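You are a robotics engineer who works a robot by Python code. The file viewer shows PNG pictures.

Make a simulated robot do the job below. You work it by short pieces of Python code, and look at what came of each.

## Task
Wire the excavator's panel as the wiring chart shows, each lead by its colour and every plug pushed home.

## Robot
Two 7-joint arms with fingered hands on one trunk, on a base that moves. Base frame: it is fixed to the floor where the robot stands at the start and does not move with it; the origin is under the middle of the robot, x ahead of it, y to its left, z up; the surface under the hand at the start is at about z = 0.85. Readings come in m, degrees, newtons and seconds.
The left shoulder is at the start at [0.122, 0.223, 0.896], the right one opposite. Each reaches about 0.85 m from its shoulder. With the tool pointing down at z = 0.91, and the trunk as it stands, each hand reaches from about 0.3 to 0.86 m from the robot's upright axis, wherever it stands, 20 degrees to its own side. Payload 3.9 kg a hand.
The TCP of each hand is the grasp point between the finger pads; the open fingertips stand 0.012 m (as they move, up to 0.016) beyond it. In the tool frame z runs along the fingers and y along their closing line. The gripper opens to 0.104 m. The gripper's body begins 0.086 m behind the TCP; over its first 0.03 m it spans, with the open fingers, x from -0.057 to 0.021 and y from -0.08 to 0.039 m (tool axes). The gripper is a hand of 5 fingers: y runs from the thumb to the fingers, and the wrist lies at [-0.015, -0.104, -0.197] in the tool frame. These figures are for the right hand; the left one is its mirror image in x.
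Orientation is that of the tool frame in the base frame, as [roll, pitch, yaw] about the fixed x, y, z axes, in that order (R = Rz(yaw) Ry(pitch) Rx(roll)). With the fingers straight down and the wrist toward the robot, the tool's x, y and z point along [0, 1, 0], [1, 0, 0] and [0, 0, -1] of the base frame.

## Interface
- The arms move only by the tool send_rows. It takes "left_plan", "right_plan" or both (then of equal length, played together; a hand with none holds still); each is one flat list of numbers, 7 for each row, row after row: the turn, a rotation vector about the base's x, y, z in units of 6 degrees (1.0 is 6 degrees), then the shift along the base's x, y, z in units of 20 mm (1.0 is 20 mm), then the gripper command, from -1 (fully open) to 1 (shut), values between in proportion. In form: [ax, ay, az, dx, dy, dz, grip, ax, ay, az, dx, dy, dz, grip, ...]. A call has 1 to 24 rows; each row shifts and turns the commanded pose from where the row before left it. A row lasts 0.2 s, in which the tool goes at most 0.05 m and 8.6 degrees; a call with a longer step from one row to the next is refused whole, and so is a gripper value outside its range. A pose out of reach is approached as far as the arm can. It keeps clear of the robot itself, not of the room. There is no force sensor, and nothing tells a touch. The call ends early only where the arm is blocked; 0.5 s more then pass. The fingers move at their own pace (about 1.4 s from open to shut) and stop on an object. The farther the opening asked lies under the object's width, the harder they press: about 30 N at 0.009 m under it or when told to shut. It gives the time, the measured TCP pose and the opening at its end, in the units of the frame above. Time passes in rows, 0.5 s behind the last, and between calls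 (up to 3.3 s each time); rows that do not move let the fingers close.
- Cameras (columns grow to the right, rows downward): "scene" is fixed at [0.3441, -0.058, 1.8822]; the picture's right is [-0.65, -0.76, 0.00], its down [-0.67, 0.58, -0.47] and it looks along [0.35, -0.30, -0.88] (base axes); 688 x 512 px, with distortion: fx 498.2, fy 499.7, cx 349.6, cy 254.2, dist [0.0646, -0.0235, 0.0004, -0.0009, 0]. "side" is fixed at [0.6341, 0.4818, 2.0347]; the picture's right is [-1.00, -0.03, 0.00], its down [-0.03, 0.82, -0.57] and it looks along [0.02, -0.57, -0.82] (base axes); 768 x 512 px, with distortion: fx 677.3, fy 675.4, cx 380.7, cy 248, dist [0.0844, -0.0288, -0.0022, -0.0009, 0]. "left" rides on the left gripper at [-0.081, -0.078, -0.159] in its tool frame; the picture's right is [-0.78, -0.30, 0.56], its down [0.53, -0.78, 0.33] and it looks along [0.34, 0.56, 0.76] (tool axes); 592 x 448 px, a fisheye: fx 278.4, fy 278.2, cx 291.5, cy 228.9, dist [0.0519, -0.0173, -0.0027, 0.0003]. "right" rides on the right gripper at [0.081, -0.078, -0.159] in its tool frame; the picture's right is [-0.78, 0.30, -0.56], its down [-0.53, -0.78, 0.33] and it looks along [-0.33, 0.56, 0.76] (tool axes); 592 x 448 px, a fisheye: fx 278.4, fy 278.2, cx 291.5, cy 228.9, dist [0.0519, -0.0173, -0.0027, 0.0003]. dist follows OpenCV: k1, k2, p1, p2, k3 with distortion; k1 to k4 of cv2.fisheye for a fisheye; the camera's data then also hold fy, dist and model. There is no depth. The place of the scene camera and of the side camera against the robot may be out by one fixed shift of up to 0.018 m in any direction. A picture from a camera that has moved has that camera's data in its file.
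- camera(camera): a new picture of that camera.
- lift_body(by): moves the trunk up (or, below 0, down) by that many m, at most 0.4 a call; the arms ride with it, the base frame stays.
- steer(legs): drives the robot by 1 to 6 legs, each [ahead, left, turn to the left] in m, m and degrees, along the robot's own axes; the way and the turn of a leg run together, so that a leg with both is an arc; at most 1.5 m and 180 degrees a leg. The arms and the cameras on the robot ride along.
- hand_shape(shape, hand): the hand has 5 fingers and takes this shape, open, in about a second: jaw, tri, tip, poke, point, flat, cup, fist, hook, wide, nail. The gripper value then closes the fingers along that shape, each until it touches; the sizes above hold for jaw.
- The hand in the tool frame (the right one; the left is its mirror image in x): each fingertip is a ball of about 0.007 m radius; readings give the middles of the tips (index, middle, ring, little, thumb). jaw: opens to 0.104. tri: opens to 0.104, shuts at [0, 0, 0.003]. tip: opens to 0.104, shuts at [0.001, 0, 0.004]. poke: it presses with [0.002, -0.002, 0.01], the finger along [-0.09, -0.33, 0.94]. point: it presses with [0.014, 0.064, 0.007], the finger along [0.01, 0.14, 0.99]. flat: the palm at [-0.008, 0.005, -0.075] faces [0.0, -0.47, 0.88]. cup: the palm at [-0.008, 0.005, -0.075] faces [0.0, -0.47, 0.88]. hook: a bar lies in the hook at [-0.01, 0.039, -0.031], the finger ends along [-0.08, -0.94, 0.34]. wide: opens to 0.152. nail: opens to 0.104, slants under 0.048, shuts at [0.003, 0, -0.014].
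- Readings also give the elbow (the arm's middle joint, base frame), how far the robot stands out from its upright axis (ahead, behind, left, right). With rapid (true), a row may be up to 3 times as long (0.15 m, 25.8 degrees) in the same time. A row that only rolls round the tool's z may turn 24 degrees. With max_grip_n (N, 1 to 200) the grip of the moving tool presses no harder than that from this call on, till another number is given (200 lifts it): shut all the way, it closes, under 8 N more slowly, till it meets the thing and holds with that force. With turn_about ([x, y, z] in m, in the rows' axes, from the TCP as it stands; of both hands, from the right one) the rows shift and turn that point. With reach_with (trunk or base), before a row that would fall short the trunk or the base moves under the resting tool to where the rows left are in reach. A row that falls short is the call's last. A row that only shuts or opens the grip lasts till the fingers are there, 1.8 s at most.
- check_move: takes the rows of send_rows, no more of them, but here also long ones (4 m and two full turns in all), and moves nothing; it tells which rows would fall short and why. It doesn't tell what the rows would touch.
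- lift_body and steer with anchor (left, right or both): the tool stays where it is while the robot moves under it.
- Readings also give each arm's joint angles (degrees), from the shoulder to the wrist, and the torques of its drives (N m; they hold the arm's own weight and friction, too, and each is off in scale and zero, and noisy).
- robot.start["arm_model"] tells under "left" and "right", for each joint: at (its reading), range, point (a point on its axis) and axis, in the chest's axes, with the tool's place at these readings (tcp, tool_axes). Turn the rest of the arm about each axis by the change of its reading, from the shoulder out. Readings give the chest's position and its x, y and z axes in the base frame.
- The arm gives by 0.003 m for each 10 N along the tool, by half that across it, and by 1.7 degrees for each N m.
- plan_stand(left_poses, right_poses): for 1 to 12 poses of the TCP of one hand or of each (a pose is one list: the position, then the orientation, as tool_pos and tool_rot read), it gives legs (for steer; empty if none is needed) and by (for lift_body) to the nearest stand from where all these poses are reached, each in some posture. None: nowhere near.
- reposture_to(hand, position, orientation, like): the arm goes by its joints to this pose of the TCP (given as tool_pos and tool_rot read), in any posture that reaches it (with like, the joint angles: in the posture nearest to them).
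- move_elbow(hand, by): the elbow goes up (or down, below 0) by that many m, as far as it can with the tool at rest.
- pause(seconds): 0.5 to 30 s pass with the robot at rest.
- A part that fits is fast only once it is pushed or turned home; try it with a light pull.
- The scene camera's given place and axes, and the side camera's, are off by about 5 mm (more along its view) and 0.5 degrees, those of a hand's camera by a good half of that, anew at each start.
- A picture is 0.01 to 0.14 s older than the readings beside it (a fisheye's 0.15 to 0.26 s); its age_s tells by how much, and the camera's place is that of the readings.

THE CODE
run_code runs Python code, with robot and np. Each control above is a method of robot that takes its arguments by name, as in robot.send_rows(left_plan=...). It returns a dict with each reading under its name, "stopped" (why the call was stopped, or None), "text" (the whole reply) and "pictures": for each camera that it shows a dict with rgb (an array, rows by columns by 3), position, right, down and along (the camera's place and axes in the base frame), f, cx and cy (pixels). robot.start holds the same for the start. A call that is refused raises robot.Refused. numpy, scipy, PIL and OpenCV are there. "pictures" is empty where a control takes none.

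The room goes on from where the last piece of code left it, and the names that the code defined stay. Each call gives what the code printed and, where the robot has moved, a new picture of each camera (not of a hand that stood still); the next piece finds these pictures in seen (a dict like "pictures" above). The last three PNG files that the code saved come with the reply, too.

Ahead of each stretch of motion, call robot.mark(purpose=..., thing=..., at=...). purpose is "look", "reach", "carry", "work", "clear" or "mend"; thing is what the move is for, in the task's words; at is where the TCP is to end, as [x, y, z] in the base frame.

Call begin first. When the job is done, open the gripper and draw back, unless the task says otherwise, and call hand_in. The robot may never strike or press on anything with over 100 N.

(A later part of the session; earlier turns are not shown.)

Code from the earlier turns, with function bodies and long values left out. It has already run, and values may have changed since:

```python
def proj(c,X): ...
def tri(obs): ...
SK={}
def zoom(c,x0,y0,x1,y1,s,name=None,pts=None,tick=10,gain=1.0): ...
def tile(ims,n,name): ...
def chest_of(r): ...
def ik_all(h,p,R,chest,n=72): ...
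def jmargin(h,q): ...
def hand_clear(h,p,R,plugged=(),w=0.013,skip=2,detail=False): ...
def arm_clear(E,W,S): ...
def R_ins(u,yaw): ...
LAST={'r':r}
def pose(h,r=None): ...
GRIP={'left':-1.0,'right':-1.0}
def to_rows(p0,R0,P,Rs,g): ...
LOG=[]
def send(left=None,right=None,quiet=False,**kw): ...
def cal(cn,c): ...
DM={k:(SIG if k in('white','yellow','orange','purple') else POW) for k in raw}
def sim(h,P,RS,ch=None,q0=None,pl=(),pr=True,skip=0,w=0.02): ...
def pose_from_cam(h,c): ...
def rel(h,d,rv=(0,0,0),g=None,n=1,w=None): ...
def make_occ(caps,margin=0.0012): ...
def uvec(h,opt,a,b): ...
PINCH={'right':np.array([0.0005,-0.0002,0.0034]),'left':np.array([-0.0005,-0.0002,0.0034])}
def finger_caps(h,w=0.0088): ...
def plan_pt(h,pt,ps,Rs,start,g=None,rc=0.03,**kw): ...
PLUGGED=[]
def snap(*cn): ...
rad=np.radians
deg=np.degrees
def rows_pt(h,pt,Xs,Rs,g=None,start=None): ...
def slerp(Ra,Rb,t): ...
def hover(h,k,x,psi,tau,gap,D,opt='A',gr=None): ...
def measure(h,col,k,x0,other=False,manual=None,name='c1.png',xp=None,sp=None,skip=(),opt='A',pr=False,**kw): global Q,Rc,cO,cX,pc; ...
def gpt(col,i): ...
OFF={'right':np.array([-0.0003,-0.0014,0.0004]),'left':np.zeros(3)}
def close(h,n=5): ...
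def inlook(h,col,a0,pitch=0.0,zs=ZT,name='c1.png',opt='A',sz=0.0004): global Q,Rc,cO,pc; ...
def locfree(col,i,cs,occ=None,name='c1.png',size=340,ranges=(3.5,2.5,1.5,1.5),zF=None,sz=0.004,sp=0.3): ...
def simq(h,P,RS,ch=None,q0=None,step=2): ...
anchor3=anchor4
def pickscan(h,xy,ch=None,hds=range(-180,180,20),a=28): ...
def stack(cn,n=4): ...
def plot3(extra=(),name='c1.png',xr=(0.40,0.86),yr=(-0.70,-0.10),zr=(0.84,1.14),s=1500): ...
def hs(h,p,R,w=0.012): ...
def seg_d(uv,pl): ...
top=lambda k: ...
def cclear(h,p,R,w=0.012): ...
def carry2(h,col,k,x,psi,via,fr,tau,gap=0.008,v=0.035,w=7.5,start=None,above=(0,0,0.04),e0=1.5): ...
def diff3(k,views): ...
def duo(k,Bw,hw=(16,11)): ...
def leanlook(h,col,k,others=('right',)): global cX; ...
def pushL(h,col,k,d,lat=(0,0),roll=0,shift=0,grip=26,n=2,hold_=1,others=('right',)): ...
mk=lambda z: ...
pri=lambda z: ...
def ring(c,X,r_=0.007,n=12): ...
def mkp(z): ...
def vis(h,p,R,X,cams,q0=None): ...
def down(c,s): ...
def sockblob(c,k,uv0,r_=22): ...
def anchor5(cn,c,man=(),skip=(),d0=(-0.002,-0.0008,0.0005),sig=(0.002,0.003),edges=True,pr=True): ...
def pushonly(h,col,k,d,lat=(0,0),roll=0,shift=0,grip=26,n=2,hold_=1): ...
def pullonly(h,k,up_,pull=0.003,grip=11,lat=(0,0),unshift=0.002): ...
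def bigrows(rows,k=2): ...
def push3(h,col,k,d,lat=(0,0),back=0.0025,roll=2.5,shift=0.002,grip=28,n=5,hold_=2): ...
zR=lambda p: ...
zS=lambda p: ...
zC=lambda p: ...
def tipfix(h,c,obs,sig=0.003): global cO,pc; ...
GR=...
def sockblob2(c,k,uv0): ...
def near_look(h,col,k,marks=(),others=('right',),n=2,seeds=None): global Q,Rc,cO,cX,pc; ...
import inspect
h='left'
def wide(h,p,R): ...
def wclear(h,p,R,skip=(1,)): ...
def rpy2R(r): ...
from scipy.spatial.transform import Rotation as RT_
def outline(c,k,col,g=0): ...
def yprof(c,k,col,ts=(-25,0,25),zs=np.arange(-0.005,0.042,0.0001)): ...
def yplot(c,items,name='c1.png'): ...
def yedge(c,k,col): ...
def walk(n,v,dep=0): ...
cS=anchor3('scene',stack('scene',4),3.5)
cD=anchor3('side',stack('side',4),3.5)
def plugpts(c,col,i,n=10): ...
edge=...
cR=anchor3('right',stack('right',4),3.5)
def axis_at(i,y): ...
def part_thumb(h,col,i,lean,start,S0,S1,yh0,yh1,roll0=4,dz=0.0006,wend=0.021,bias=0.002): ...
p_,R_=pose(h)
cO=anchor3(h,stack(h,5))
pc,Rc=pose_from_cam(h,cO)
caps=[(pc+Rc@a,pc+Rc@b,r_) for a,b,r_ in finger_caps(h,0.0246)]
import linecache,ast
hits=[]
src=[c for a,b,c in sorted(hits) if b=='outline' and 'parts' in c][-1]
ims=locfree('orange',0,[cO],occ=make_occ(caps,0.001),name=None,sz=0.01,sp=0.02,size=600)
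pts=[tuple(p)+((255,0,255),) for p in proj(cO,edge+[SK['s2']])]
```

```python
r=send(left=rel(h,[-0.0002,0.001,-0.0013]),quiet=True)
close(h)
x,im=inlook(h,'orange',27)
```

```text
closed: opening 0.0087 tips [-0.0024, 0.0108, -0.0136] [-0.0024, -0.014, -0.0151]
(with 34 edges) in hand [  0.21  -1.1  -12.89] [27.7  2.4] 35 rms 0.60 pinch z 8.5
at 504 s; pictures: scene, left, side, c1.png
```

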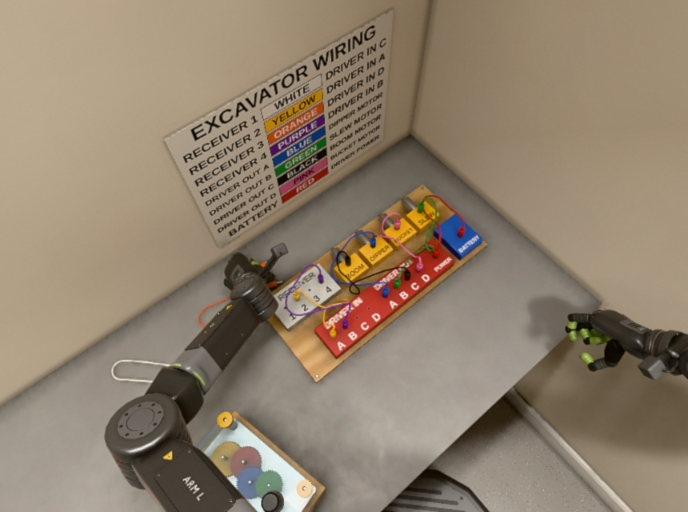

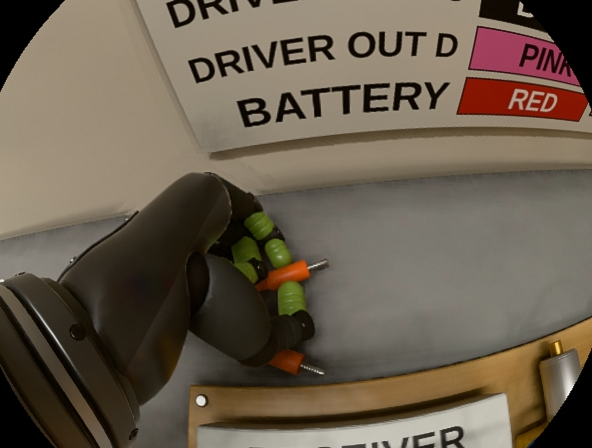

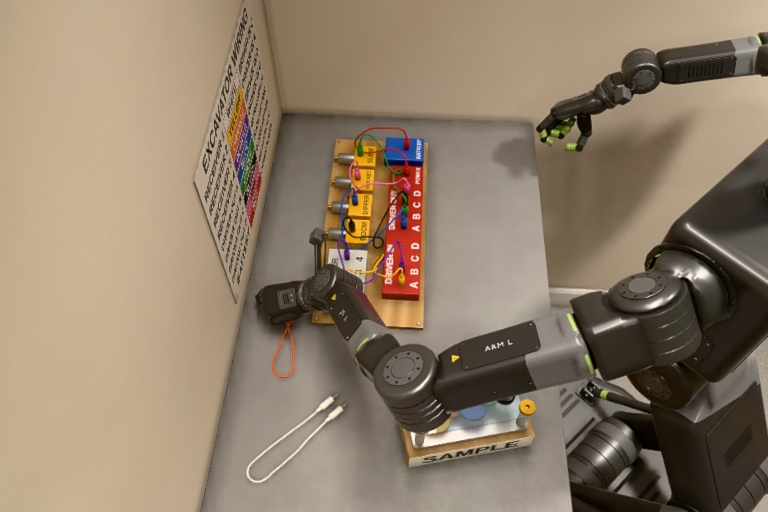

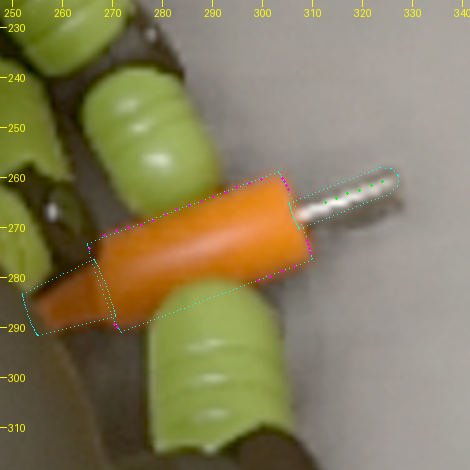

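```python
st=pose(h);X0=st[0]+st[1]@PINCH[h];print(X0)
Rin=R_ins(uvec(h,'A',rad(40),0),-45)
Xs=[X0+[0,0,d] for d in(0.006,0.014,0.026)];r1,P1,R1=rows_pt(h,PINCH[h],Xs,[st[1]]*3,g=1,start=st)
pts=[np.array(a) for a in((0.85,-0.185,0.98),(0.835,-0.15,1.12),(0.81,-0.14,1.25))]
r2,P2,R2=plan_pt(h,PINCH[h],pts,[slerp(st[1],Rin,f) for f in(0.15,0.55,0.9)],(P1[-1],R1[-1]),g=1,v=0.035,w=7,e0=1.0,e1=3,rc=0.05)
q=sim(h,P2,R2,pl=PLUGGED,w=0.01);simq(h,P2,R2)
print([min(cclear(h,p,R).values()) for p,R in zip(P2,R2)])
pts=[np.array(a) for a in((0.70,-0.14,1.26),(0.56,-0.16,1.25),(0.478,-0.215,1.21))]
r3,P3,R3=plan_pt(h,PINCH[h],pts,[slerp(st[1],Rin,f) for f in(0.97,1,1)],(P2[-1],R2[-1]),g=1,v=0.03,w=7,e0=3,e1=4,rc=0.06)
q=sim(h,P3,R3,pl=PLUGGED,w=0.01,q0=q)
pickscan(h,(0.52,-0.17),hds=range(120,270,10))
```

```text
[ 0.8584 -0.2077  0.8584]
left 15 rows; joint margin [60 60 56 52 48 44 40 36 32 29 25 22 20 19 18] 
 arm [ 80 104 127 148 165 175 182 187 191 196 199 201 203 204 205] 
 hand [25 28 31 34 38 42 46 51 57 65 73 81 89 93 95] 
 q end [103.  64. -83. 102.  42. -97.  20.]
0 [ 57  58 -78  79  30 -49 112] m 60 dq 6
2 [ 64  64 -78  88  35 -59  99] m 56 dq 6
4 [ 72  66 -79  93  38 -67  84] m 48 dq 8
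6 [ 80  67 -81  97  40 -75  69] m 40 dq 8
8 [ 87  67 -82  99  42 -83  54] m 32 dq 7
10 [ 95  66 -83 101  42 -90  39] m 25 dq 8
12 [101  64 -83 102  42 -95  25] m 20 dq 6
14 [103  64 -83 102  42 -97  20] m 18 dq 1
[50, 72, 81, 90, 104, 122, 142, 164, 187, 212, 237, 263, 285, 299, 303]
left 16 rows; joint margin [18 15 12  9  5  2 -2 -5 -5 -2  7  9 10 11 12 12] 
 arm [205 204 206 209 211 214 216 219 225 235 250 255 259 260 262 262] 
 hand [ 99 114 138 168 197 226 254 283 290 286 282 278 274 272 271 271] 
 q end [ 143.   15. -118.  132.   92. -102.   83.]
left (0.52, -0.17) 120:40+ 130:38+ 140:36+ 150:31+ 160:24+ 170:18- 180:14- 190:12- 200:12- 210:12- 220:11- 230:11- 240:9- 250:5-
at 504 s; pictures: none, as the robot has not moved
```

```python
ch=chest_of(LAST['r'])
def best(h,X,R,sgn=-1):
    o=ik_all(h,X-R@PINCH[h],R,ch,72)
    if o is None: return -99
    qq,E,W,S=o;m=jmargin(h,qq);c=arm_clear(E,W,S)*500;sc=np.where(np.sign(qq[:,5])==sgn,np.minimum(m,c),-99);return sc.max()
for X in((0.80,-0.14,1.25),(0.70,-0.14,1.25),(0.6,-0.16,1.23),(0.5,-0.2,1.2),(0.5,-0.25,1.2),(0.55,-0.24,1.1),(0.65,-0.25,1.03)):
    print(X)
    for a in(40,60,80):
        print('  a',a,' '.join('%d:%d'%(ps,best(h,np.array(X),R_ins(uvec(h,'A',rad(a),0),ps))) for ps in range(-120,16,15)))
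print(robot.start['arm_model']['left'] if 0 else [j['range'] for j in robot.start['arm_model']['left']['joints']] if 'joints' in robot.start['arm_model']['left'] else robot.start['arm_model']['left'].keys())
```

```text
(0.8, -0.14, 1.25)
  a 40 -120:49 -105:40 -90:35 -75:32 -60:33 -45:26 -30:19 -15:18 0:17 15:14
  a 60 -120:43 -105:47 -90:47 -75:43 -60:40 -45:31 -30:26 -15:18 0:15 15:14
  a 80 -120:27 -105:35 -90:40 -75:42 -60:39 -45:36 -30:31 -15:28 0:21 15:16
(0.7, -0.14, 1.25)
  a 40 -120:26 -105:19 -90:15 -75:13 -60:15 -45:19 -30:12 -15:10 0:7 15:7
  a 60 -120:40 -105:33 -90:28 -75:25 -60:24 -45:25 -30:21 -15:15 0:10 15:6
  a 80 -120:32 -105:36 -90:39 -75:37 -60:33 -45:31 -30:30 -15:25 0:20 15:14
(0.6, -0.16, 1.23)
  a 40 -120:6 -105:0 -90:-1 -75:0 -60:3 -45:9 -30:12 -15:8 0:5 15:0
  a 60 -120:19 -105:13 -90:9 -75:8 -60:8 -45:11 -30:16 -15:13 0:10 15:7
  a 80 -120:32 -105:27 -90:22 -75:17 -60:15 -45:14 -30:14 -15:16 0:15 15:11
(0.5, -0.2, 1.2)
  a 40 -120:-9 -105:-12 -90:-10 -75:-6 -60:0 -45:8 -30:17 -15:12 0:10 15:5
  a 60 -120:2 -105:-1 -90:-2 -75:-1 -60:1 -45:6 -30:11 -15:18 0:15 15:12
  a 80 -120:15 -105:10 -90:6 -75:3 -60:2 -45:3 -30:6 -15:9 0:14 15:18
(0.5, -0.25, 1.2)
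  a 40 -120:-3 -105:-5 -90:-2 -75:2 -60:10 -45:18 -30:16 -15:12 0:8 15:3
  a 60 -120:8 -105:5 -90:4 -75:5 -60:9 -45:15 -30:21 -15:18 0:15 15:13
  a 80 -120:21 -105:16 -90:12 -75:10 -60:10 -45:11 -30:14 -15:18 0:21 15:18
(0.55, -0.24, 1.1)
  a 40 -120:0 -105:-2 -90:-1 -75:2 -60:9 -45:14 -30:13 -15:12 0:8 15:5
  a 60 -120:10 -105:6 -90:4 -75:4 -60:7 -45:12 -30:19 -15:18 0:16 15:13
  a 80 -120:23 -105:18 -90:13 -75:10 -60:9 -45:9 -30:12 -15:16 0:20 15:19
(0.65, -0.25, 1.03)
  a 40 -120:21 -105:17 -90:15 -75:17 -60:22 -45:17 -30:13 -15:11 0:10 15:7
  a 60 -120:31 -105:25 -90:22 -75:21 -60:23 -45:27 -30:22 -15:19 0:16 15:14
  a 80 -120:45 -105:38 -90:33 -75:29 -60:26 -45:26 -30:27 -15:28 0:25 15:22
dict_keys(['at', 'range', 'point', 'axis', 'slides', 'tcp', 'tool_axes'])
at 504 s; pictures: none, as the robot has not moved
```

```python
Rcar=R_ins(uvec(h,'A',rad(57),0),-30)
pts=[np.array(a) for a in((0.85,-0.185,0.98),(0.83,-0.16,1.12),(0.79,-0.16,1.26))]
r2,P2,R2=plan_pt(h,PINCH[h],pts,[slerp(st[1],Rcar,f) for f in(0.15,0.6,1)],(P1[-1],R1[-1]),g=1,v=0.035,w=7,e0=1.0,e1=3,rc=0.05)
q=sim(h,P2,R2,pl=PLUGGED,w=0.01)
pts=[np.array(a) for a in((0.68,-0.17,1.27),(0.54,-0.20,1.26),(0.45,-0.255,1.215))]
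r3,P3,R3=plan_pt(h,PINCH[h],pts,[Rcar]*3,(P2[-1],R2[-1]),g=1,v=0.03,w=7,e0=3,e1=4,rc=0.06)
q=sim(h,P3,R3,pl=PLUGGED,w=0.01,q0=q)
robot.mark(purpose='carry',thing='orange lead',at=list(map(float,P2[-1])))
r=send(left=r1,quiet=True);print(r['left_opening'],r['left_fingertips'][0],r['left_fingertips'][4])
cO=cal(h,snap(h)[h]);zoom(cO,230,220,370,380,5,'c1.png',gain=1.4)
```

```text
left 14 rows; joint margin [60 61 56 53 48 43 38 33 28 22 17 13 11 11] 
 arm [ 80 104 129 152 170 180 186 192 198 201 204 206 208 208] 
 hand [ 25  28  31  34  38  42  48  54  63  74  85  95 101 103] 
 q end [ 106.   57.  -83.   95.   51. -104.   29.]
left 16 rows; joint margin [10  9  7  4  2 -1  0  1  5 10 12 12 12 13 12 12] 
 arm [208 211 213 216 218 221 227 233 242 250 255 256 257 258 257 257] 
 hand [108 122 147 176 205 233 262 291 317 314 310 306 303 302 302 302] 
 q end [ 138.   15. -111.  121.  100. -103.   96.]
0.0065 [-0.0028, 0.0095, -0.0126] [-0.0021, -0.0134, -0.0157]
at 505 s; pictures: scene, left, side, c1.png
```

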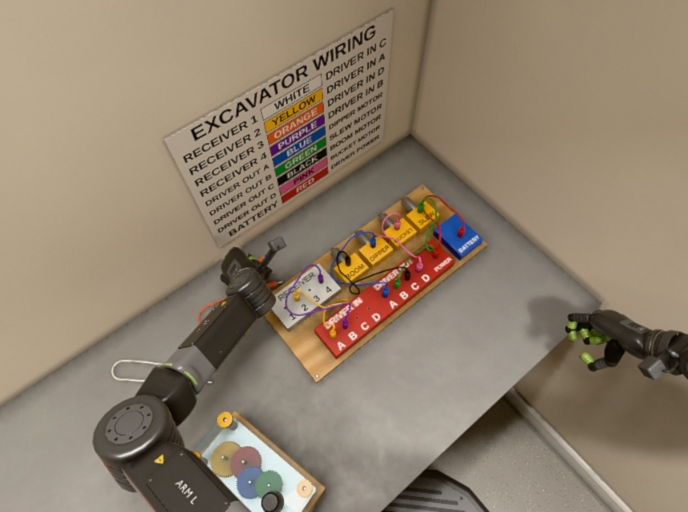

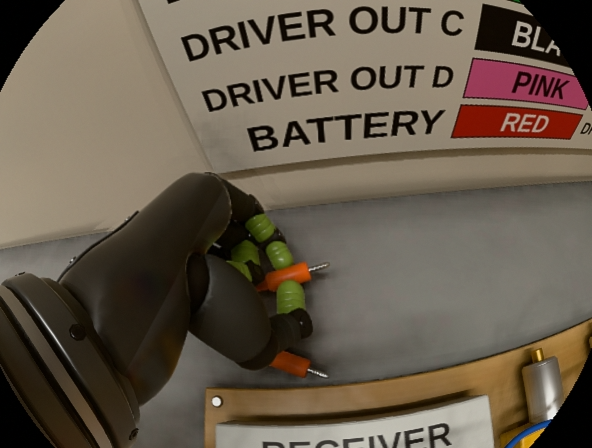

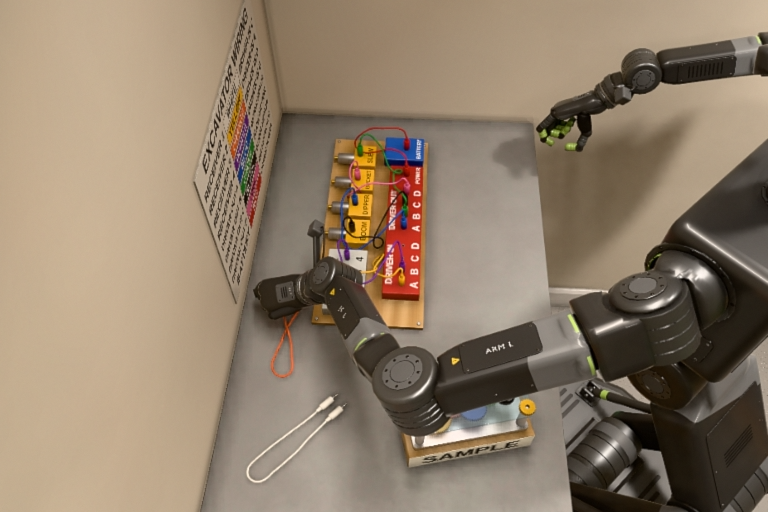

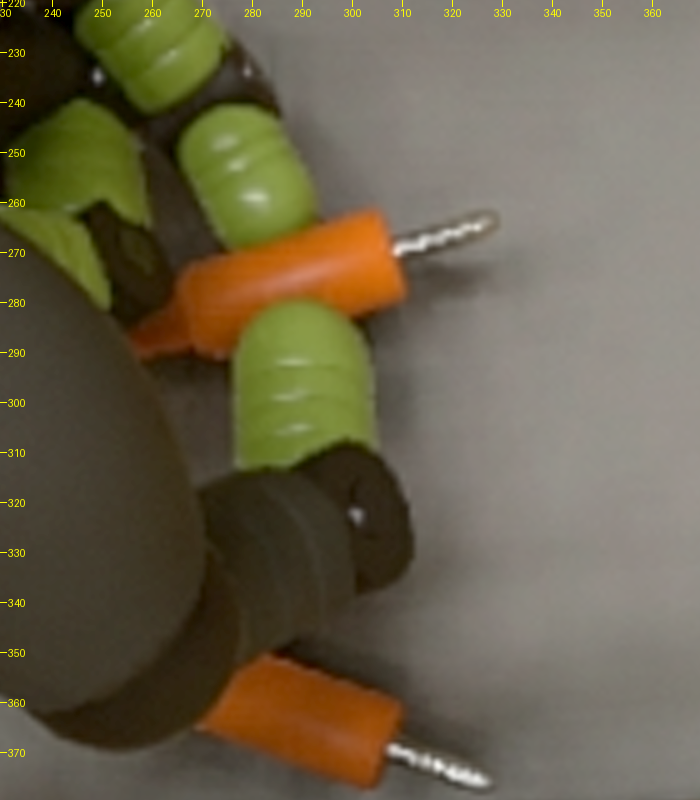

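```python
out=[]
for j,(l,r_,kw,rr) in enumerate(LOG):
    if kw.get('max_grip_n')==5:
        hh='left' if l is not None else 'right';out.append('%d %s '%(j,hh[0])+' '.join('%.1f'%(1000*LOG[j+t][3][hh+'_opening']) for t in range(4) if j+t<len(LOG)))
print('\n'.join(out))
def chk(h,P,RS,start=None,step=2):
    st_=start or pose(h);idx=list(range(len(P)-1,-1,-step))[::-1];rows=to_rows(st_[0],st_[1],[P[i] for i in idx],[RS[i] for i in idx],GRIP[h])
    r=robot.check_move(**{h+'_plan':[float(v) for v in np.ravel(rows)]});print(r['text'][:700])
print(robot.start['arm_model']['left']['range'])
x0=x.copy();x,F,u=measure(h,'orange','R3',x0)
```

```text
11 r 11.4 6.4 6.4 6.4
38 r 31.5 6.2 19.1 7.7
39 r 6.2 19.1 7.7 6.1
40 r 19.1 7.7 6.1 6.2
41 r 7.7 6.1 6.2 6.2
53 r 9.5 8.0 8.0 7.8
64 r 8.9 8.3 8.4 7.3
74 r 7.8 6.8 6.8 5.6
101 r 9.0 7.2 7.3 6.8
113 r 7.5 6.4 5.3 5.2
132 r 6.9 5.1 5.1 4.6
142 r 8.3 6.7 6.6 6.5
152 r 9.0 5.8 5.8 5.9
165 r 9.3 6.9 6.8 6.1
176 l 11.3 9.1 8.2 7.7
190 l 9.5 9.0 6.8 6.5
204 l 10.8 9.3 7.3 7.5
218 l 10.3 8.4 8.4 8.4
236 l 8.7 6.5
[[-66.0, 170.0], [-23.0, 147.0], [-147.0, 147.0], [2.0, 144.0], [-164.0, 164.0], [-115.0, 115.0], [-172.0, 172.0]]
(with 39 edges) 0 marks; nudge [-0.2 -0.1  0.2  0.1  0.2 -2. ] sd [0.5 0.7 0.8]
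pinch [ -1.2   -3.45 -15.75] a,b [28.3 -0.8] tip [-27.61  -3.88  -1.54] [37] rms 0.70
tip-socket mm [131.88  19.72  -3.35] axis [ 0.222 -0.975 -0.019]
at 505 s; pictures: c1.png
```

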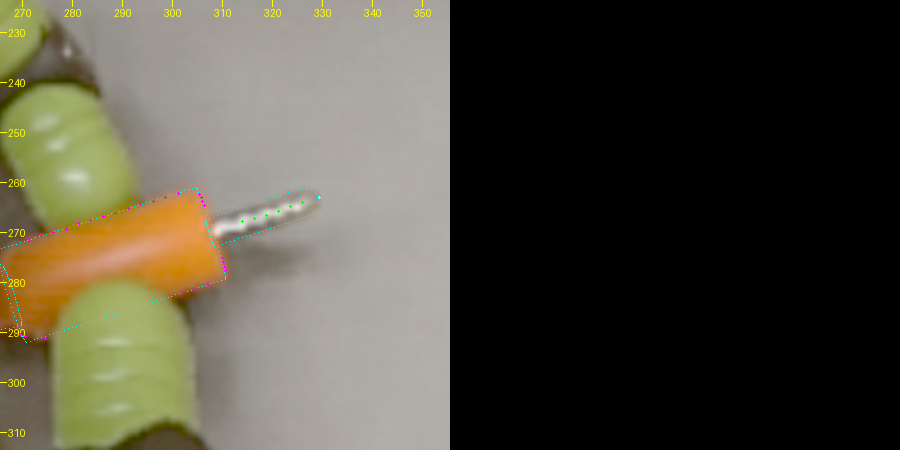

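```python
XPL=x.copy()
chk(h,list(P2)+list(P3),list(R2)+list(R3))
q=simq(h,list(P2)+list(P3),list(R2)+list(R3))
for X in((0.79,-0.16,1.26),(0.68,-0.17,1.27),(0.6,-0.185,1.265),(0.54,-0.20,1.26),(0.45,-0.255,1.215)):
    qq,E,W,S=ik_all(h,np.array(X)-Rcar@PINCH[h],Rcar,ch,48);m=jmargin(h,qq);o=np.argsort(qq[:,0]);print(X)
    for i in o:
        if m[i]>-4 and qq[i,5]<0: print('   ',np.round(deg(qq[i])).astype(int),round(m[i]),np.round(E[i],2))
```

```text
every row is in reach
left fingertips at the last pose, as now bent (base frame): [[0.459, -0.261, 1.214], [0.442, -0.265, 1.255], [0.445, -0.256, 1.269], [0.448, -0.249, 1.28], [0.44, -0.25, 1.216]]
0 [ 57  58 -78  79  30 -49 113] m 59 dq 3
2 [ 64  64 -78  88  37 -58 101] m 56 dq 6
4 [ 74  66 -80  92  43 -67  85] m 48 dq 8
6 [ 84  66 -83  95  47 -77  70] m 38 dq 8
8 [ 94  65 -84  96  50 -87  55] m 28 dq 7
10 [101  61 -84  96  51 -98  40] m 17 dq 7
12 [ 106   58  -83   95   51 -104   30] m 11 dq 4
14 [ 106   57  -82   96   51 -105   29] m 10 dq 1
16 [ 113   57  -89  102   56 -108   36] m 7 dq 4
18 [ 118   55  -93  111   63 -113   46] m 2 dq 5
20 [ 126   50  -99  117   73 -115   58] m -0 dq 7
22 [ 137   41 -110  122   85 -110   72] m 5 dq 7
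24 [ 144   30 -116  123   95 -103   82] m 12 dq 6
26 [ 140   20 -113  122   99 -103   91] m 12 dq 4
28 [ 139   15 -111  121  100 -103   95] m 12 dq 2
29 [ 138   15 -111  121  100 -103   96] m 12 dq 1
(0.79, -0.16, 1.26)
    [ -68  123   89   95   54 -102   31] -2 [0.61 0.1  1.33]
    [-58 123  76  95  60 -97  34] 8 [0.61 0.11 1.36]
    [-49 125  63  95  65 -92  37] 17 [0.6  0.11 1.39]
    [-42 128  52  95  70 -87  39] 19 [0.58 0.11 1.41]
    [-36 132  42  95  74 -81  41] 15 [0.57 0.11 1.44]
    [-31 136  33  95  79 -76  42] 11 [0.56 0.1  1.46]
    [-28 141  26  95  84 -70  43] 6 [0.54 0.09 1.48]
    [-25 146  19  95  88 -64  43] 1 [0.52 0.08 1.5 ]
    [-23 151  13  95  93 -59  43] -4 [0.5  0.06 1.52]
    [  65   14    3   95  -28 -117  -31] -2 [ 0.56 -0.11  1.14]
    [  66    9    8   95  -35 -114  -37] 1 [ 0.55 -0.13  1.15]
    [  67    4   14   95  -42 -111  -42] 4 [ 0.53 -0.15  1.15]
    [  68   -1   19   95  -48 -107  -46] 8 [ 0.52 -0.18  1.16]
    [  70   -6   24   95  -54 -102  -50] 13 [ 0.5  -0.2   1.17]
    [ 73 -11  30  95 -59 -97 -53] 12 [ 0.48 -0.21  1.18]
    [ 76 -15  36  95 -64 -92 -55] 8 [ 0.46 -0.23  1.2 ]
    [ 79 -20  42  95 -69 -87 -58] 3 [ 0.45 -0.24  1.22]
    [  80   49  -43   95   29 -117   13] -2 [0.63 0.05 1.23]
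    [ 83 -23  49  95 -74 -82 -59] 0 [ 0.43 -0.25  1.24]
    [  86   52  -53   95   36 -114   18] 1 [0.63 0.07 1.26]
    [ 88 -27  56  95 -79 -76 -61] -4 [ 0.42 -0.26  1.26]
    [  93   55  -65   95   42 -110   23] 5 [0.63 0.08 1.28]
    [ 102   57  -77   95   49 -106   27] 9 [0.62 0.09 1.31]
    [ 112   57  -91   95   54 -102   31] 13 [0.61 0.1  1.33]
    [ 122   57 -104   95   60  -97   34] 18 [0.61 0.11 1.36]
    [ 131   55 -117   95   65  -92   37] 23 [0.6  0.11 1.39]
    [ 135  -27  123   95 -127  -32  -49] -4 [ 0.36 -0.2   1.46]
    [ 138   52 -128   95   70  -87   39] 19 [0.58 0.11 1.41]
    [ 139  -24  130   95 -139  -28  -41] -1 [ 0.36 -0.18  1.48]
    [ 143  -20  137   95 -153  -25  -31] 3 [ 0.37 -0.16  1.5 ]
    [ 144   48 -138   95   74  -81   41] 9 [0.57 0.11 1.44]
    [ 149   44 -147   95   79  -76   42] 0 [0.56 0.1  1.46]
(0.68, -0.17, 1.27)
    [ -62  125   88  112   64 -115   47] 0 [0.61 0.09 1.36]
    [ -52  126   76  112   69 -109   50] 6 [0.6  0.1  1.39]
    [ -43  128   64  112   73 -103   52] 12 [0.58 0.11 1.41]
    [-35 132  53 112  77 -97  54] 15 [0.57 0.11 1.44]
    [-28 136  44 112  81 -90  55] 11 [0.55 0.11 1.47]
    [-23 140  36 112  85 -84  56] 7 [0.53 0.1  1.49]
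    [-19 145  29 112  89 -78  56] 2 [0.5  0.1  1.51]
    [-16 151  23 112  93 -71  56] -4 [0.48 0.09 1.53]
    [  65  -10   10  112  -60 -119  -52] -4 [ 0.47 -0.21  1.14]
    [  66  -16   15  112  -65 -113  -55] 2 [ 0.45 -0.22  1.15]
    [  68  -22   20  112  -70 -107  -58] 1 [ 0.42 -0.24  1.16]
    [ 118   55  -92  112   64 -115   47] 0 [0.61 0.09 1.36]
    [ 128   54 -104  112   69 -109   50] 6 [0.6  0.1  1.39]
    [ 137   52 -116  112   73 -103   52] 12 [0.58 0.11 1.41]
    [ 145   48 -127  112   77  -97   54] 18 [0.57 0.11 1.44]
    [ 152   44 -136  112   81  -90   55] 11 [0.55 0.11 1.47]
    [ 157   40 -144  112   85  -84   56] 3 [0.53 0.1  1.49]
(0.6, -0.185, 1.265)
    [ -49  134   77  120   79 -114   65] 1 [0.59 0.07 1.41]
    [ -41  136   67  120   82 -108   66] 7 [0.57 0.08 1.44]
    [ -33  139   57  120   86 -101   67] 8 [0.55 0.08 1.47]
    [-27 142  49 120  89 -94  67] 5 [0.53 0.08 1.49]
    [-22 147  42 120  93 -88  67] 0 [0.5  0.08 1.52]
    [ 131   46 -103  120   79 -114   65] 1 [0.59 0.07 1.41]
    [ 139   44 -113  120   82 -108   66] 7 [0.57 0.08 1.44]
    [ 147   41 -123  120   86 -101   67] 14 [0.55 0.08 1.47]
    [ 153   38 -131  120   89  -94   67] 16 [0.53 0.08 1.49]
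    [ 158   33 -138  120   93  -88   67] 9 [0.5  0.08 1.52]
    [ 163   28 -145  120   96  -81   67] 2 [0.48 0.08 1.54]
    [ 167   23 -151  120  100  -74   66] -4 [0.45 0.07 1.55]
(0.54, -0.2, 1.26)
    [ -47  142   77  123   88 -116   78] -1 [0.57 0.03 1.44]
    [ -40  144   69  123   91 -109   78] 3 [0.55 0.04 1.47]
    [ -33  147   61  123   94 -102   77] 0 [0.53 0.05 1.49]
    [-27 150  54 123  97 -95  77] -3 [0.51 0.05 1.52]
    [ 133   38 -103  123   88 -116   78] -1 [0.57 0.03 1.44]
    [ 140   36 -111  123   91 -109   78] 6 [0.55 0.04 1.47]
    [ 147   33 -119  123   94 -102   77] 13 [0.53 0.05 1.49]
    [ 153   30 -126  123   97  -95   77] 17 [0.51 0.05 1.52]
    [ 159   26 -133  123  100  -89   76] 11 [0.48 0.05 1.54]
    [ 164   21 -139  123  103  -82   74] 6 [0.45 0.05 1.55]
    [ 168   16 -144  123  107  -75   73] 2 [0.41 0.04 1.57]
    [ 172   11 -149  123  111  -69   70] -2 [0.38 0.04 1.58]
(0.45, -0.255, 1.215)
    [ 129   17 -103  121   96 -113   97] 2 [ 0.53 -0.08  1.46]
    [ 136   16 -109  121   99 -106   96] 9 [ 0.51 -0.07  1.48]
    [ 142   13 -114  121  102  -99   95] 16 [ 0.49 -0.06  1.51]
    [ 147   11 -120  121  105  -93   93] 22 [ 0.46 -0.05  1.53]
    [ 153    7 -125  121  109  -86   91] 17 [ 0.43 -0.05  1.55]
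    [ 158    3 -129  121  112  -80   89] 12 [ 0.4  -0.05  1.56]
    [ 162   -1 -133  121  116  -74   86] 8 [ 0.36 -0.05  1.57]
    [ 167   -5 -137  121  121  -68   83] 3 [ 0.33 -0.05  1.57]
    [ 171  -10 -141  121  126  -62   78] -1 [ 0.3  -0.05  1.57]
at 505 s; pictures: scene, side
```

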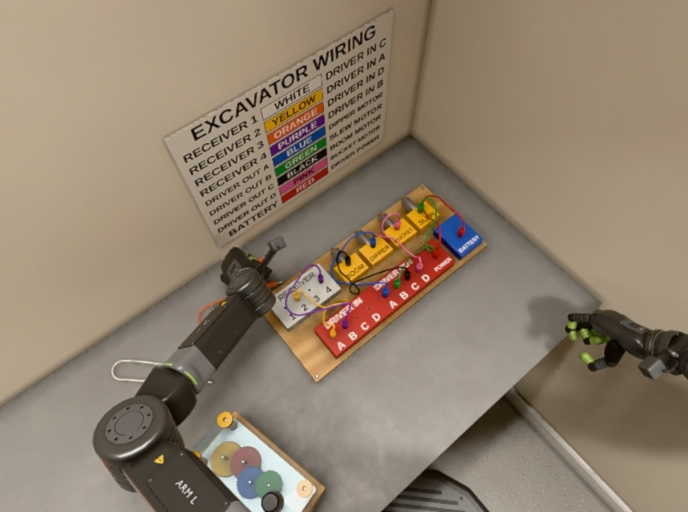

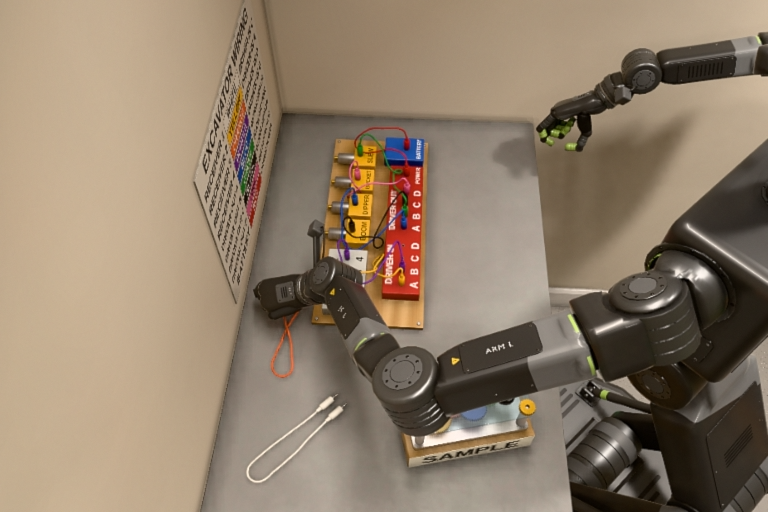

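```python
r=send(left=r2,max_grip_n=9)
print(r['left_fingertips'][0],r['left_fingertips'][4])
```

```text
t 507.9 stopped: None chest [0.1122, -0.0807, 1.2591] base [0.1312, -0.1003, -45.7]
left [0.7951, -0.1515, 1.2484] [-179.6, -33.2, 59.8] open 0.006 
   q [103.5, 57.1, -78.5, 95.0, 49.4, -106.3, 27.4] elbow [0.6194, 0.0969, 1.3062] 
   tips [-0.0039, 0.0095, -0.0133] [-0.0021, -0.0134, -0.0157] tau [13.37, -0.82, 6.08, 0.18, -0.72, 0.23, 0.16]
[-0.0039, 0.0095, -0.0133] [-0.0021, -0.0134, -0.0157]
at 508 s; pictures: scene, left, side
```

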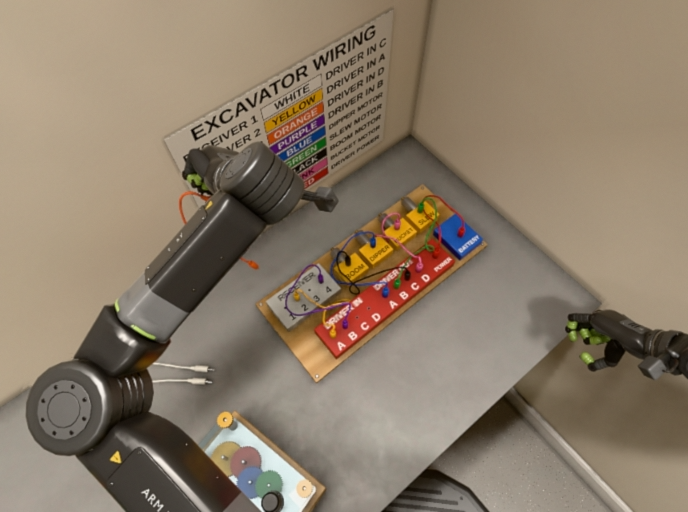

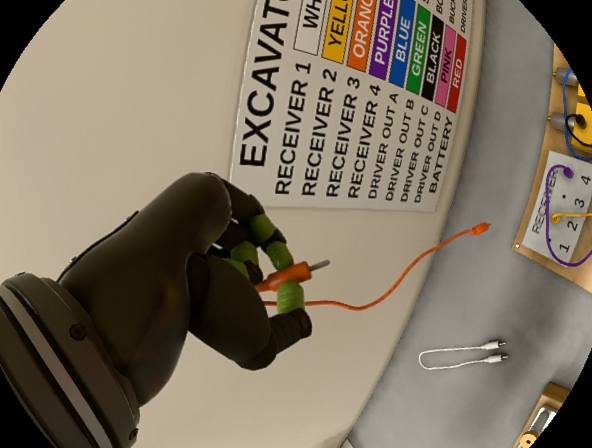

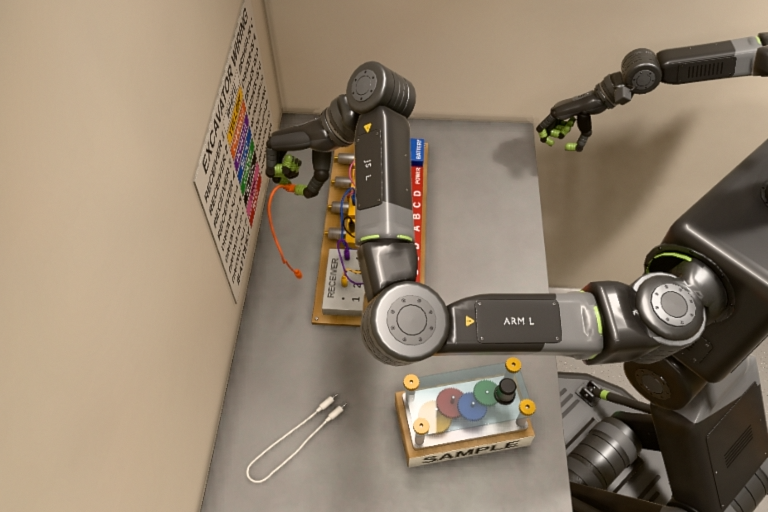

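```python
def hang(col,hh='left',show=True):
    Qs=snap('scene','side',hh);out=[];ims=[]
    cs={n:cal(n,Qs[n]) for n in Qs}
    return cs
cs=hang('orange')
ims=[zoom(cs['scene'],225,245,275,285,10),zoom(cs['side'],275,250,325,290,10),zoom(cs['left'],450,208,500,248,10)]
tile(ims,3,'c1.png')
```

```text
at 511 s; pictures: c1.png
```

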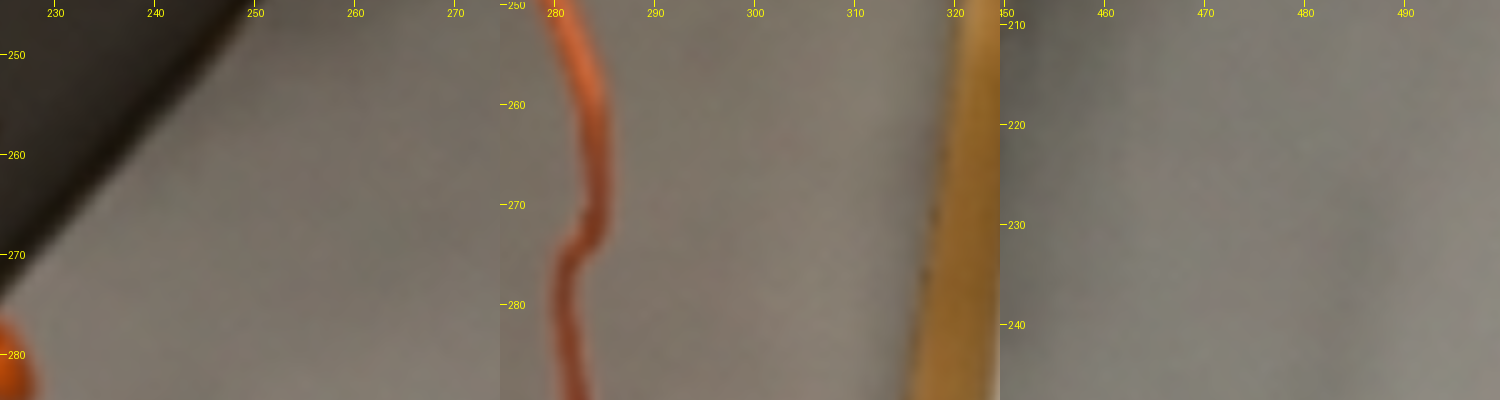

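```python
cs=hang('orange')
ims=[zoom(cs['scene'],160,170,320,330,4,tick=20),zoom(cs['side'],220,170,380,330,4,tick=20),zoom(cs['left'],380,190,540,350,4,tick=20)]
tile(ims,3,'c1.png')
```

```text
at 511 s; pictures: c1.png
```

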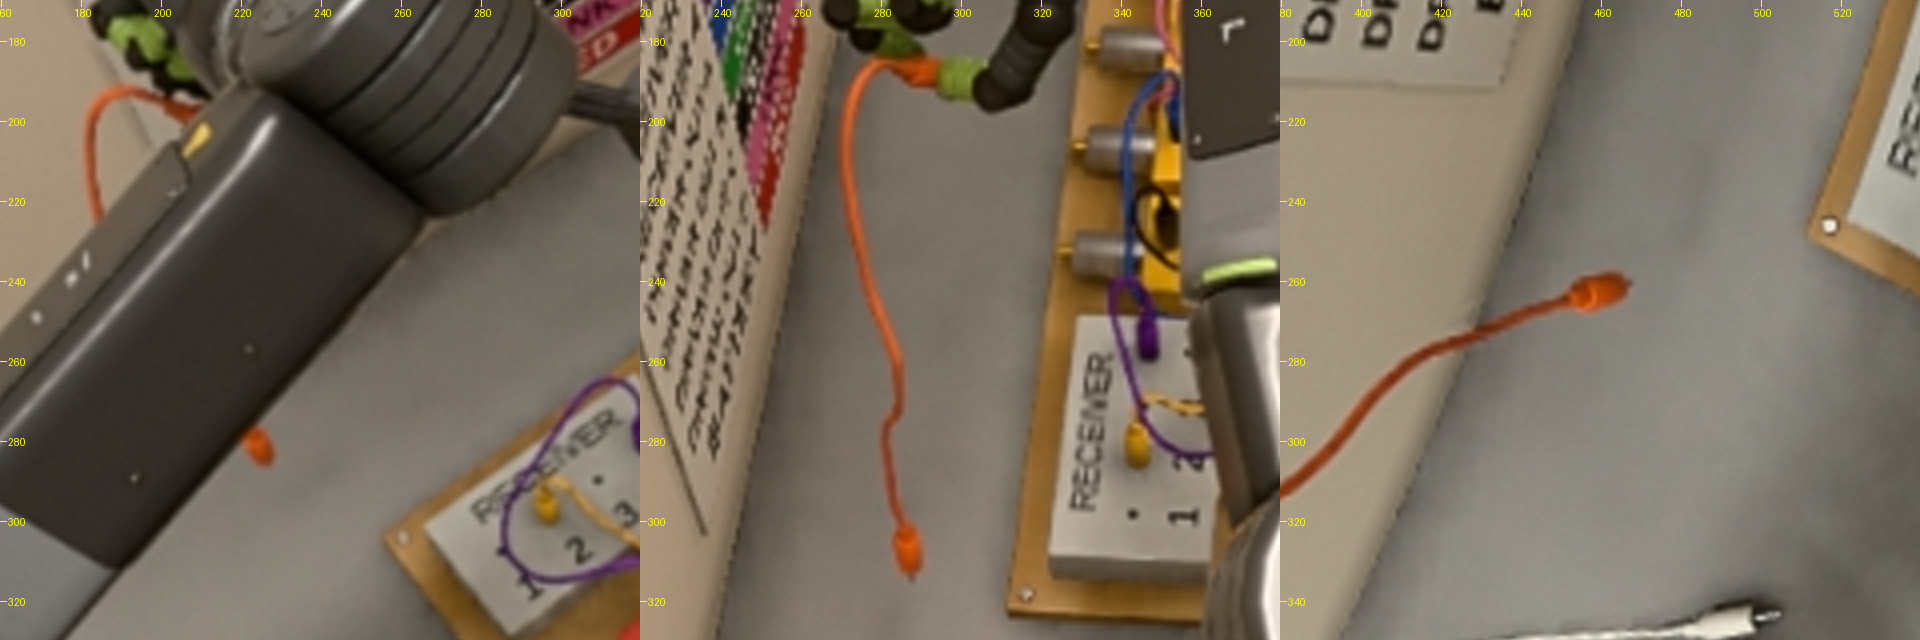

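```python
Xf,res=tri([(cs['scene'],(224.5,281.5)),(cs['side'],(286.6,308)),(cs['left'],(461,261.5))]);p_,R_=pose(h);X0=p_+R_@PINCH[h];print(Xf,res,Xf-X0)
x,F,u=measure(h,'orange','R3',XPL);XPL=x.copy()
```

```text
[ 0.827  -0.1221  0.9602] [array([ 0.1, -0.2]), array([-0.3,  0. ]), array([0.3, 0.4])] [ 0.0381  0.037  -0.2987]
(with 68 edges) 4 marks; nudge [-0.9 -0.1  0.1 -1.   1.6 -0.8] sd [1.1 0.9 0.7]
pinch [ -0.78  -2.53 -13.04] a,b [25.9  1.1] tip [-27.76  -1.96   0.05] [37] rms 0.49
tip-socket mm [ 50.97  82.02 347.4 ] axis [-0.246 -0.453 -0.857]
at 511 s; pictures: c1.png
```

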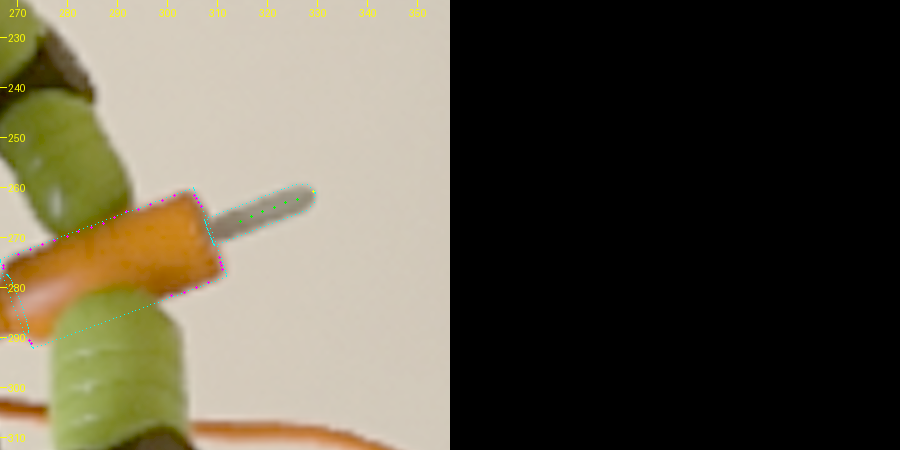

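```python
pickscan(h,(0.515,-0.19),hds=range(140,230,10))
st=pose(h)
pts=[np.array(a) for a in((0.68,-0.163,1.26),(0.55,-0.18,1.245),(0.447,-0.227,1.2))]
r3,P3,R3=plan_pt(h,PINCH[h],pts,[Rcar]*3,st,g=1,v=0.03,w=7,e0=5,e1=5,rc=0.06)
q=sim(h,P3,R3,pl=PLUGGED,w=0.01);chk(h,P3,R3)
# final pose at R3
for psi in(-35,-40,-45,-50,-55):
    for tau in(17,):
        ph,Rh=hover(h,'R3',XPL,psi,tau,0.008,DM['orange']);R_=R_ins(uvec(h,'A',rad(43),0),psi);ps=SK['R3']+[0,0,GR]-R_@PINCH[h];cam=ph+Rh@np.array([-0.081,-0.078,-0.159])
        print(psi,np.round(ph+Rh@PINCH[h],3),hand_clear(h,ph,Rh,PLUGGED,0.008,0,True),hand_clear(h,ps,R_,PLUGGED,0.008,0,True),np.round(cam,3),vis(h,ph,Rh,SK['R3']+[0,0,0.003],[cR,cS,cD]))
ph,Rh=hover(h,'R3',XPL,-45,17,0.008,DM['orange'])
plot3([(hs(h,ph,Rh,0.008),(0,255,255))],xr=(0.48,0.82),yr=(-0.42,-0.12),zr=(0.84,1.1),s=2200)
```

```text
left (0.515, -0.19) 140:38+ 150:34+ 160:28+ 170:22+ 180:17- 190:13- 200:12- 210:11- 220:10-
left 18 rows; joint margin [ 8  7  6  5  3  1 -1 -3 -2 -1  4 12 12 12 13 15 14 13] 
 arm [204 204 206 209 211 213 216 218 224 230 239 251 252 254 256 258 257 257] 
 hand [107 115 129 149 174 201 229 256 284 298 293 288 282 277 274 273 272 272] 
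 q end [ 140.   17. -112.  128.  101. -102.  100.]
every row is in reach
left fingertips at the last pose, as now bent (base frame): [[0.457, -0.234, 1.198], [0.44, -0.239, 1.241], [0.442, -0.229, 1.255], [0.446, -0.222, 1.266], [0.438, -0.222, 1.2]]
-35 [ 0.736 -0.25   0.922] {'blocks': (28.7, 0), 'plugs': (10.8, 1)} {'blocks': (8.7, 0), 'plugs': (1.4, 28)} [ 0.582 -0.337  0.965] [-16, 2, 2]
-40 [ 0.736 -0.25   0.922] {'blocks': (28.7, 0), 'plugs': (10.5, 1)} {'blocks': (8.7, 0), 'plugs': (3.7, 28)} [ 0.576 -0.324  0.965] [-12, 3, 2]
-45 [ 0.736 -0.25   0.922] {'blocks': (28.7, 0), 'plugs': (8.9, 6)} {'blocks': (8.7, 0), 'plugs': (3.6, 2)} [ 0.57  -0.31   0.965] [3, 2, 1]
-50 [ 0.737 -0.251  0.922] {'blocks': (28.7, 0), 'plugs': (6.5, 6)} {'blocks': (8.7, 0), 'plugs': (1.1, 2)} [ 0.566 -0.296  0.965] [19, 1, 1]
-55 [ 0.737 -0.252  0.922] {'blocks': (28.7, 0), 'plugs': (4.1, 6)} {'blocks': (8.7, 0), 'plugs': (-1.5, 2)} [ 0.563 -0.281  0.965] [28, 0, 1]
at 511 s; pictures: scene, side, c1.png
```

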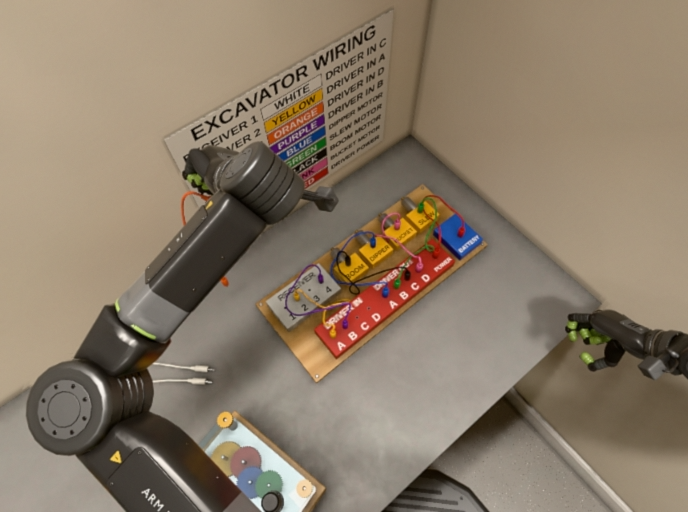

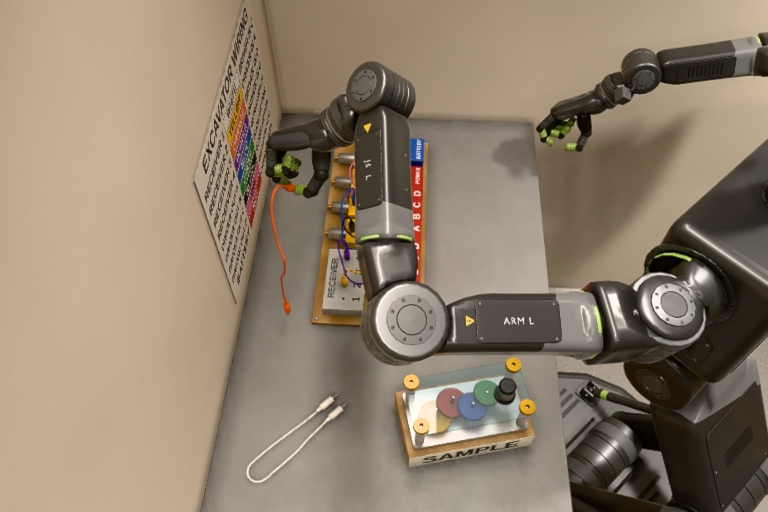

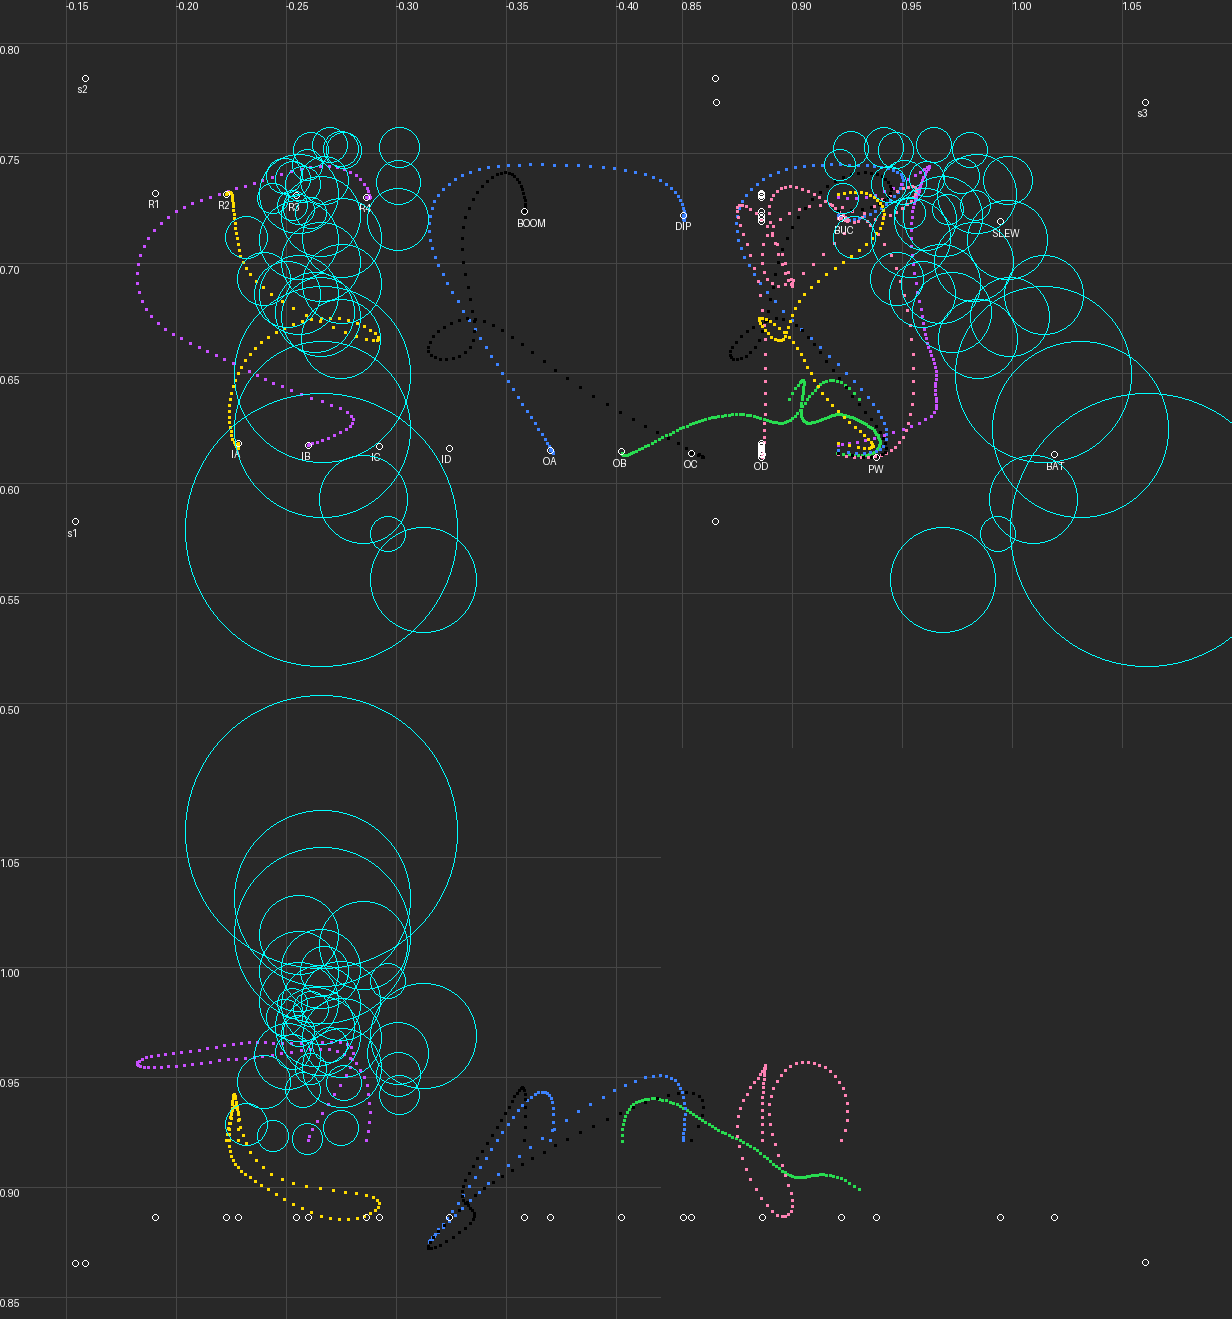

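```python
robot.mark(purpose='carry',thing='orange lead',at=list(map(float,P3[-1])))
r=send(left=r3)
```

```text
t 515.7 stopped: None chest [0.1108, -0.0811, 1.2596] base [0.1312, -0.1003, -45.7]
left [0.4535, -0.2209, 1.1894] [179.9, -32.9, 60.4] open 0.005 
   q [141.7, 16.0, -114.5, 127.8, 102.2, -98.8, 99.8] elbow [0.4944, -0.0484, 1.5057] 
   tips [-0.0039, 0.0095, -0.0133] [-0.0021, -0.0134, -0.0157] tau [10.68, 2.18, 3.15, -2.64, -0.43, -0.8, 0.13]
at 516 s; pictures: scene, left, side
```

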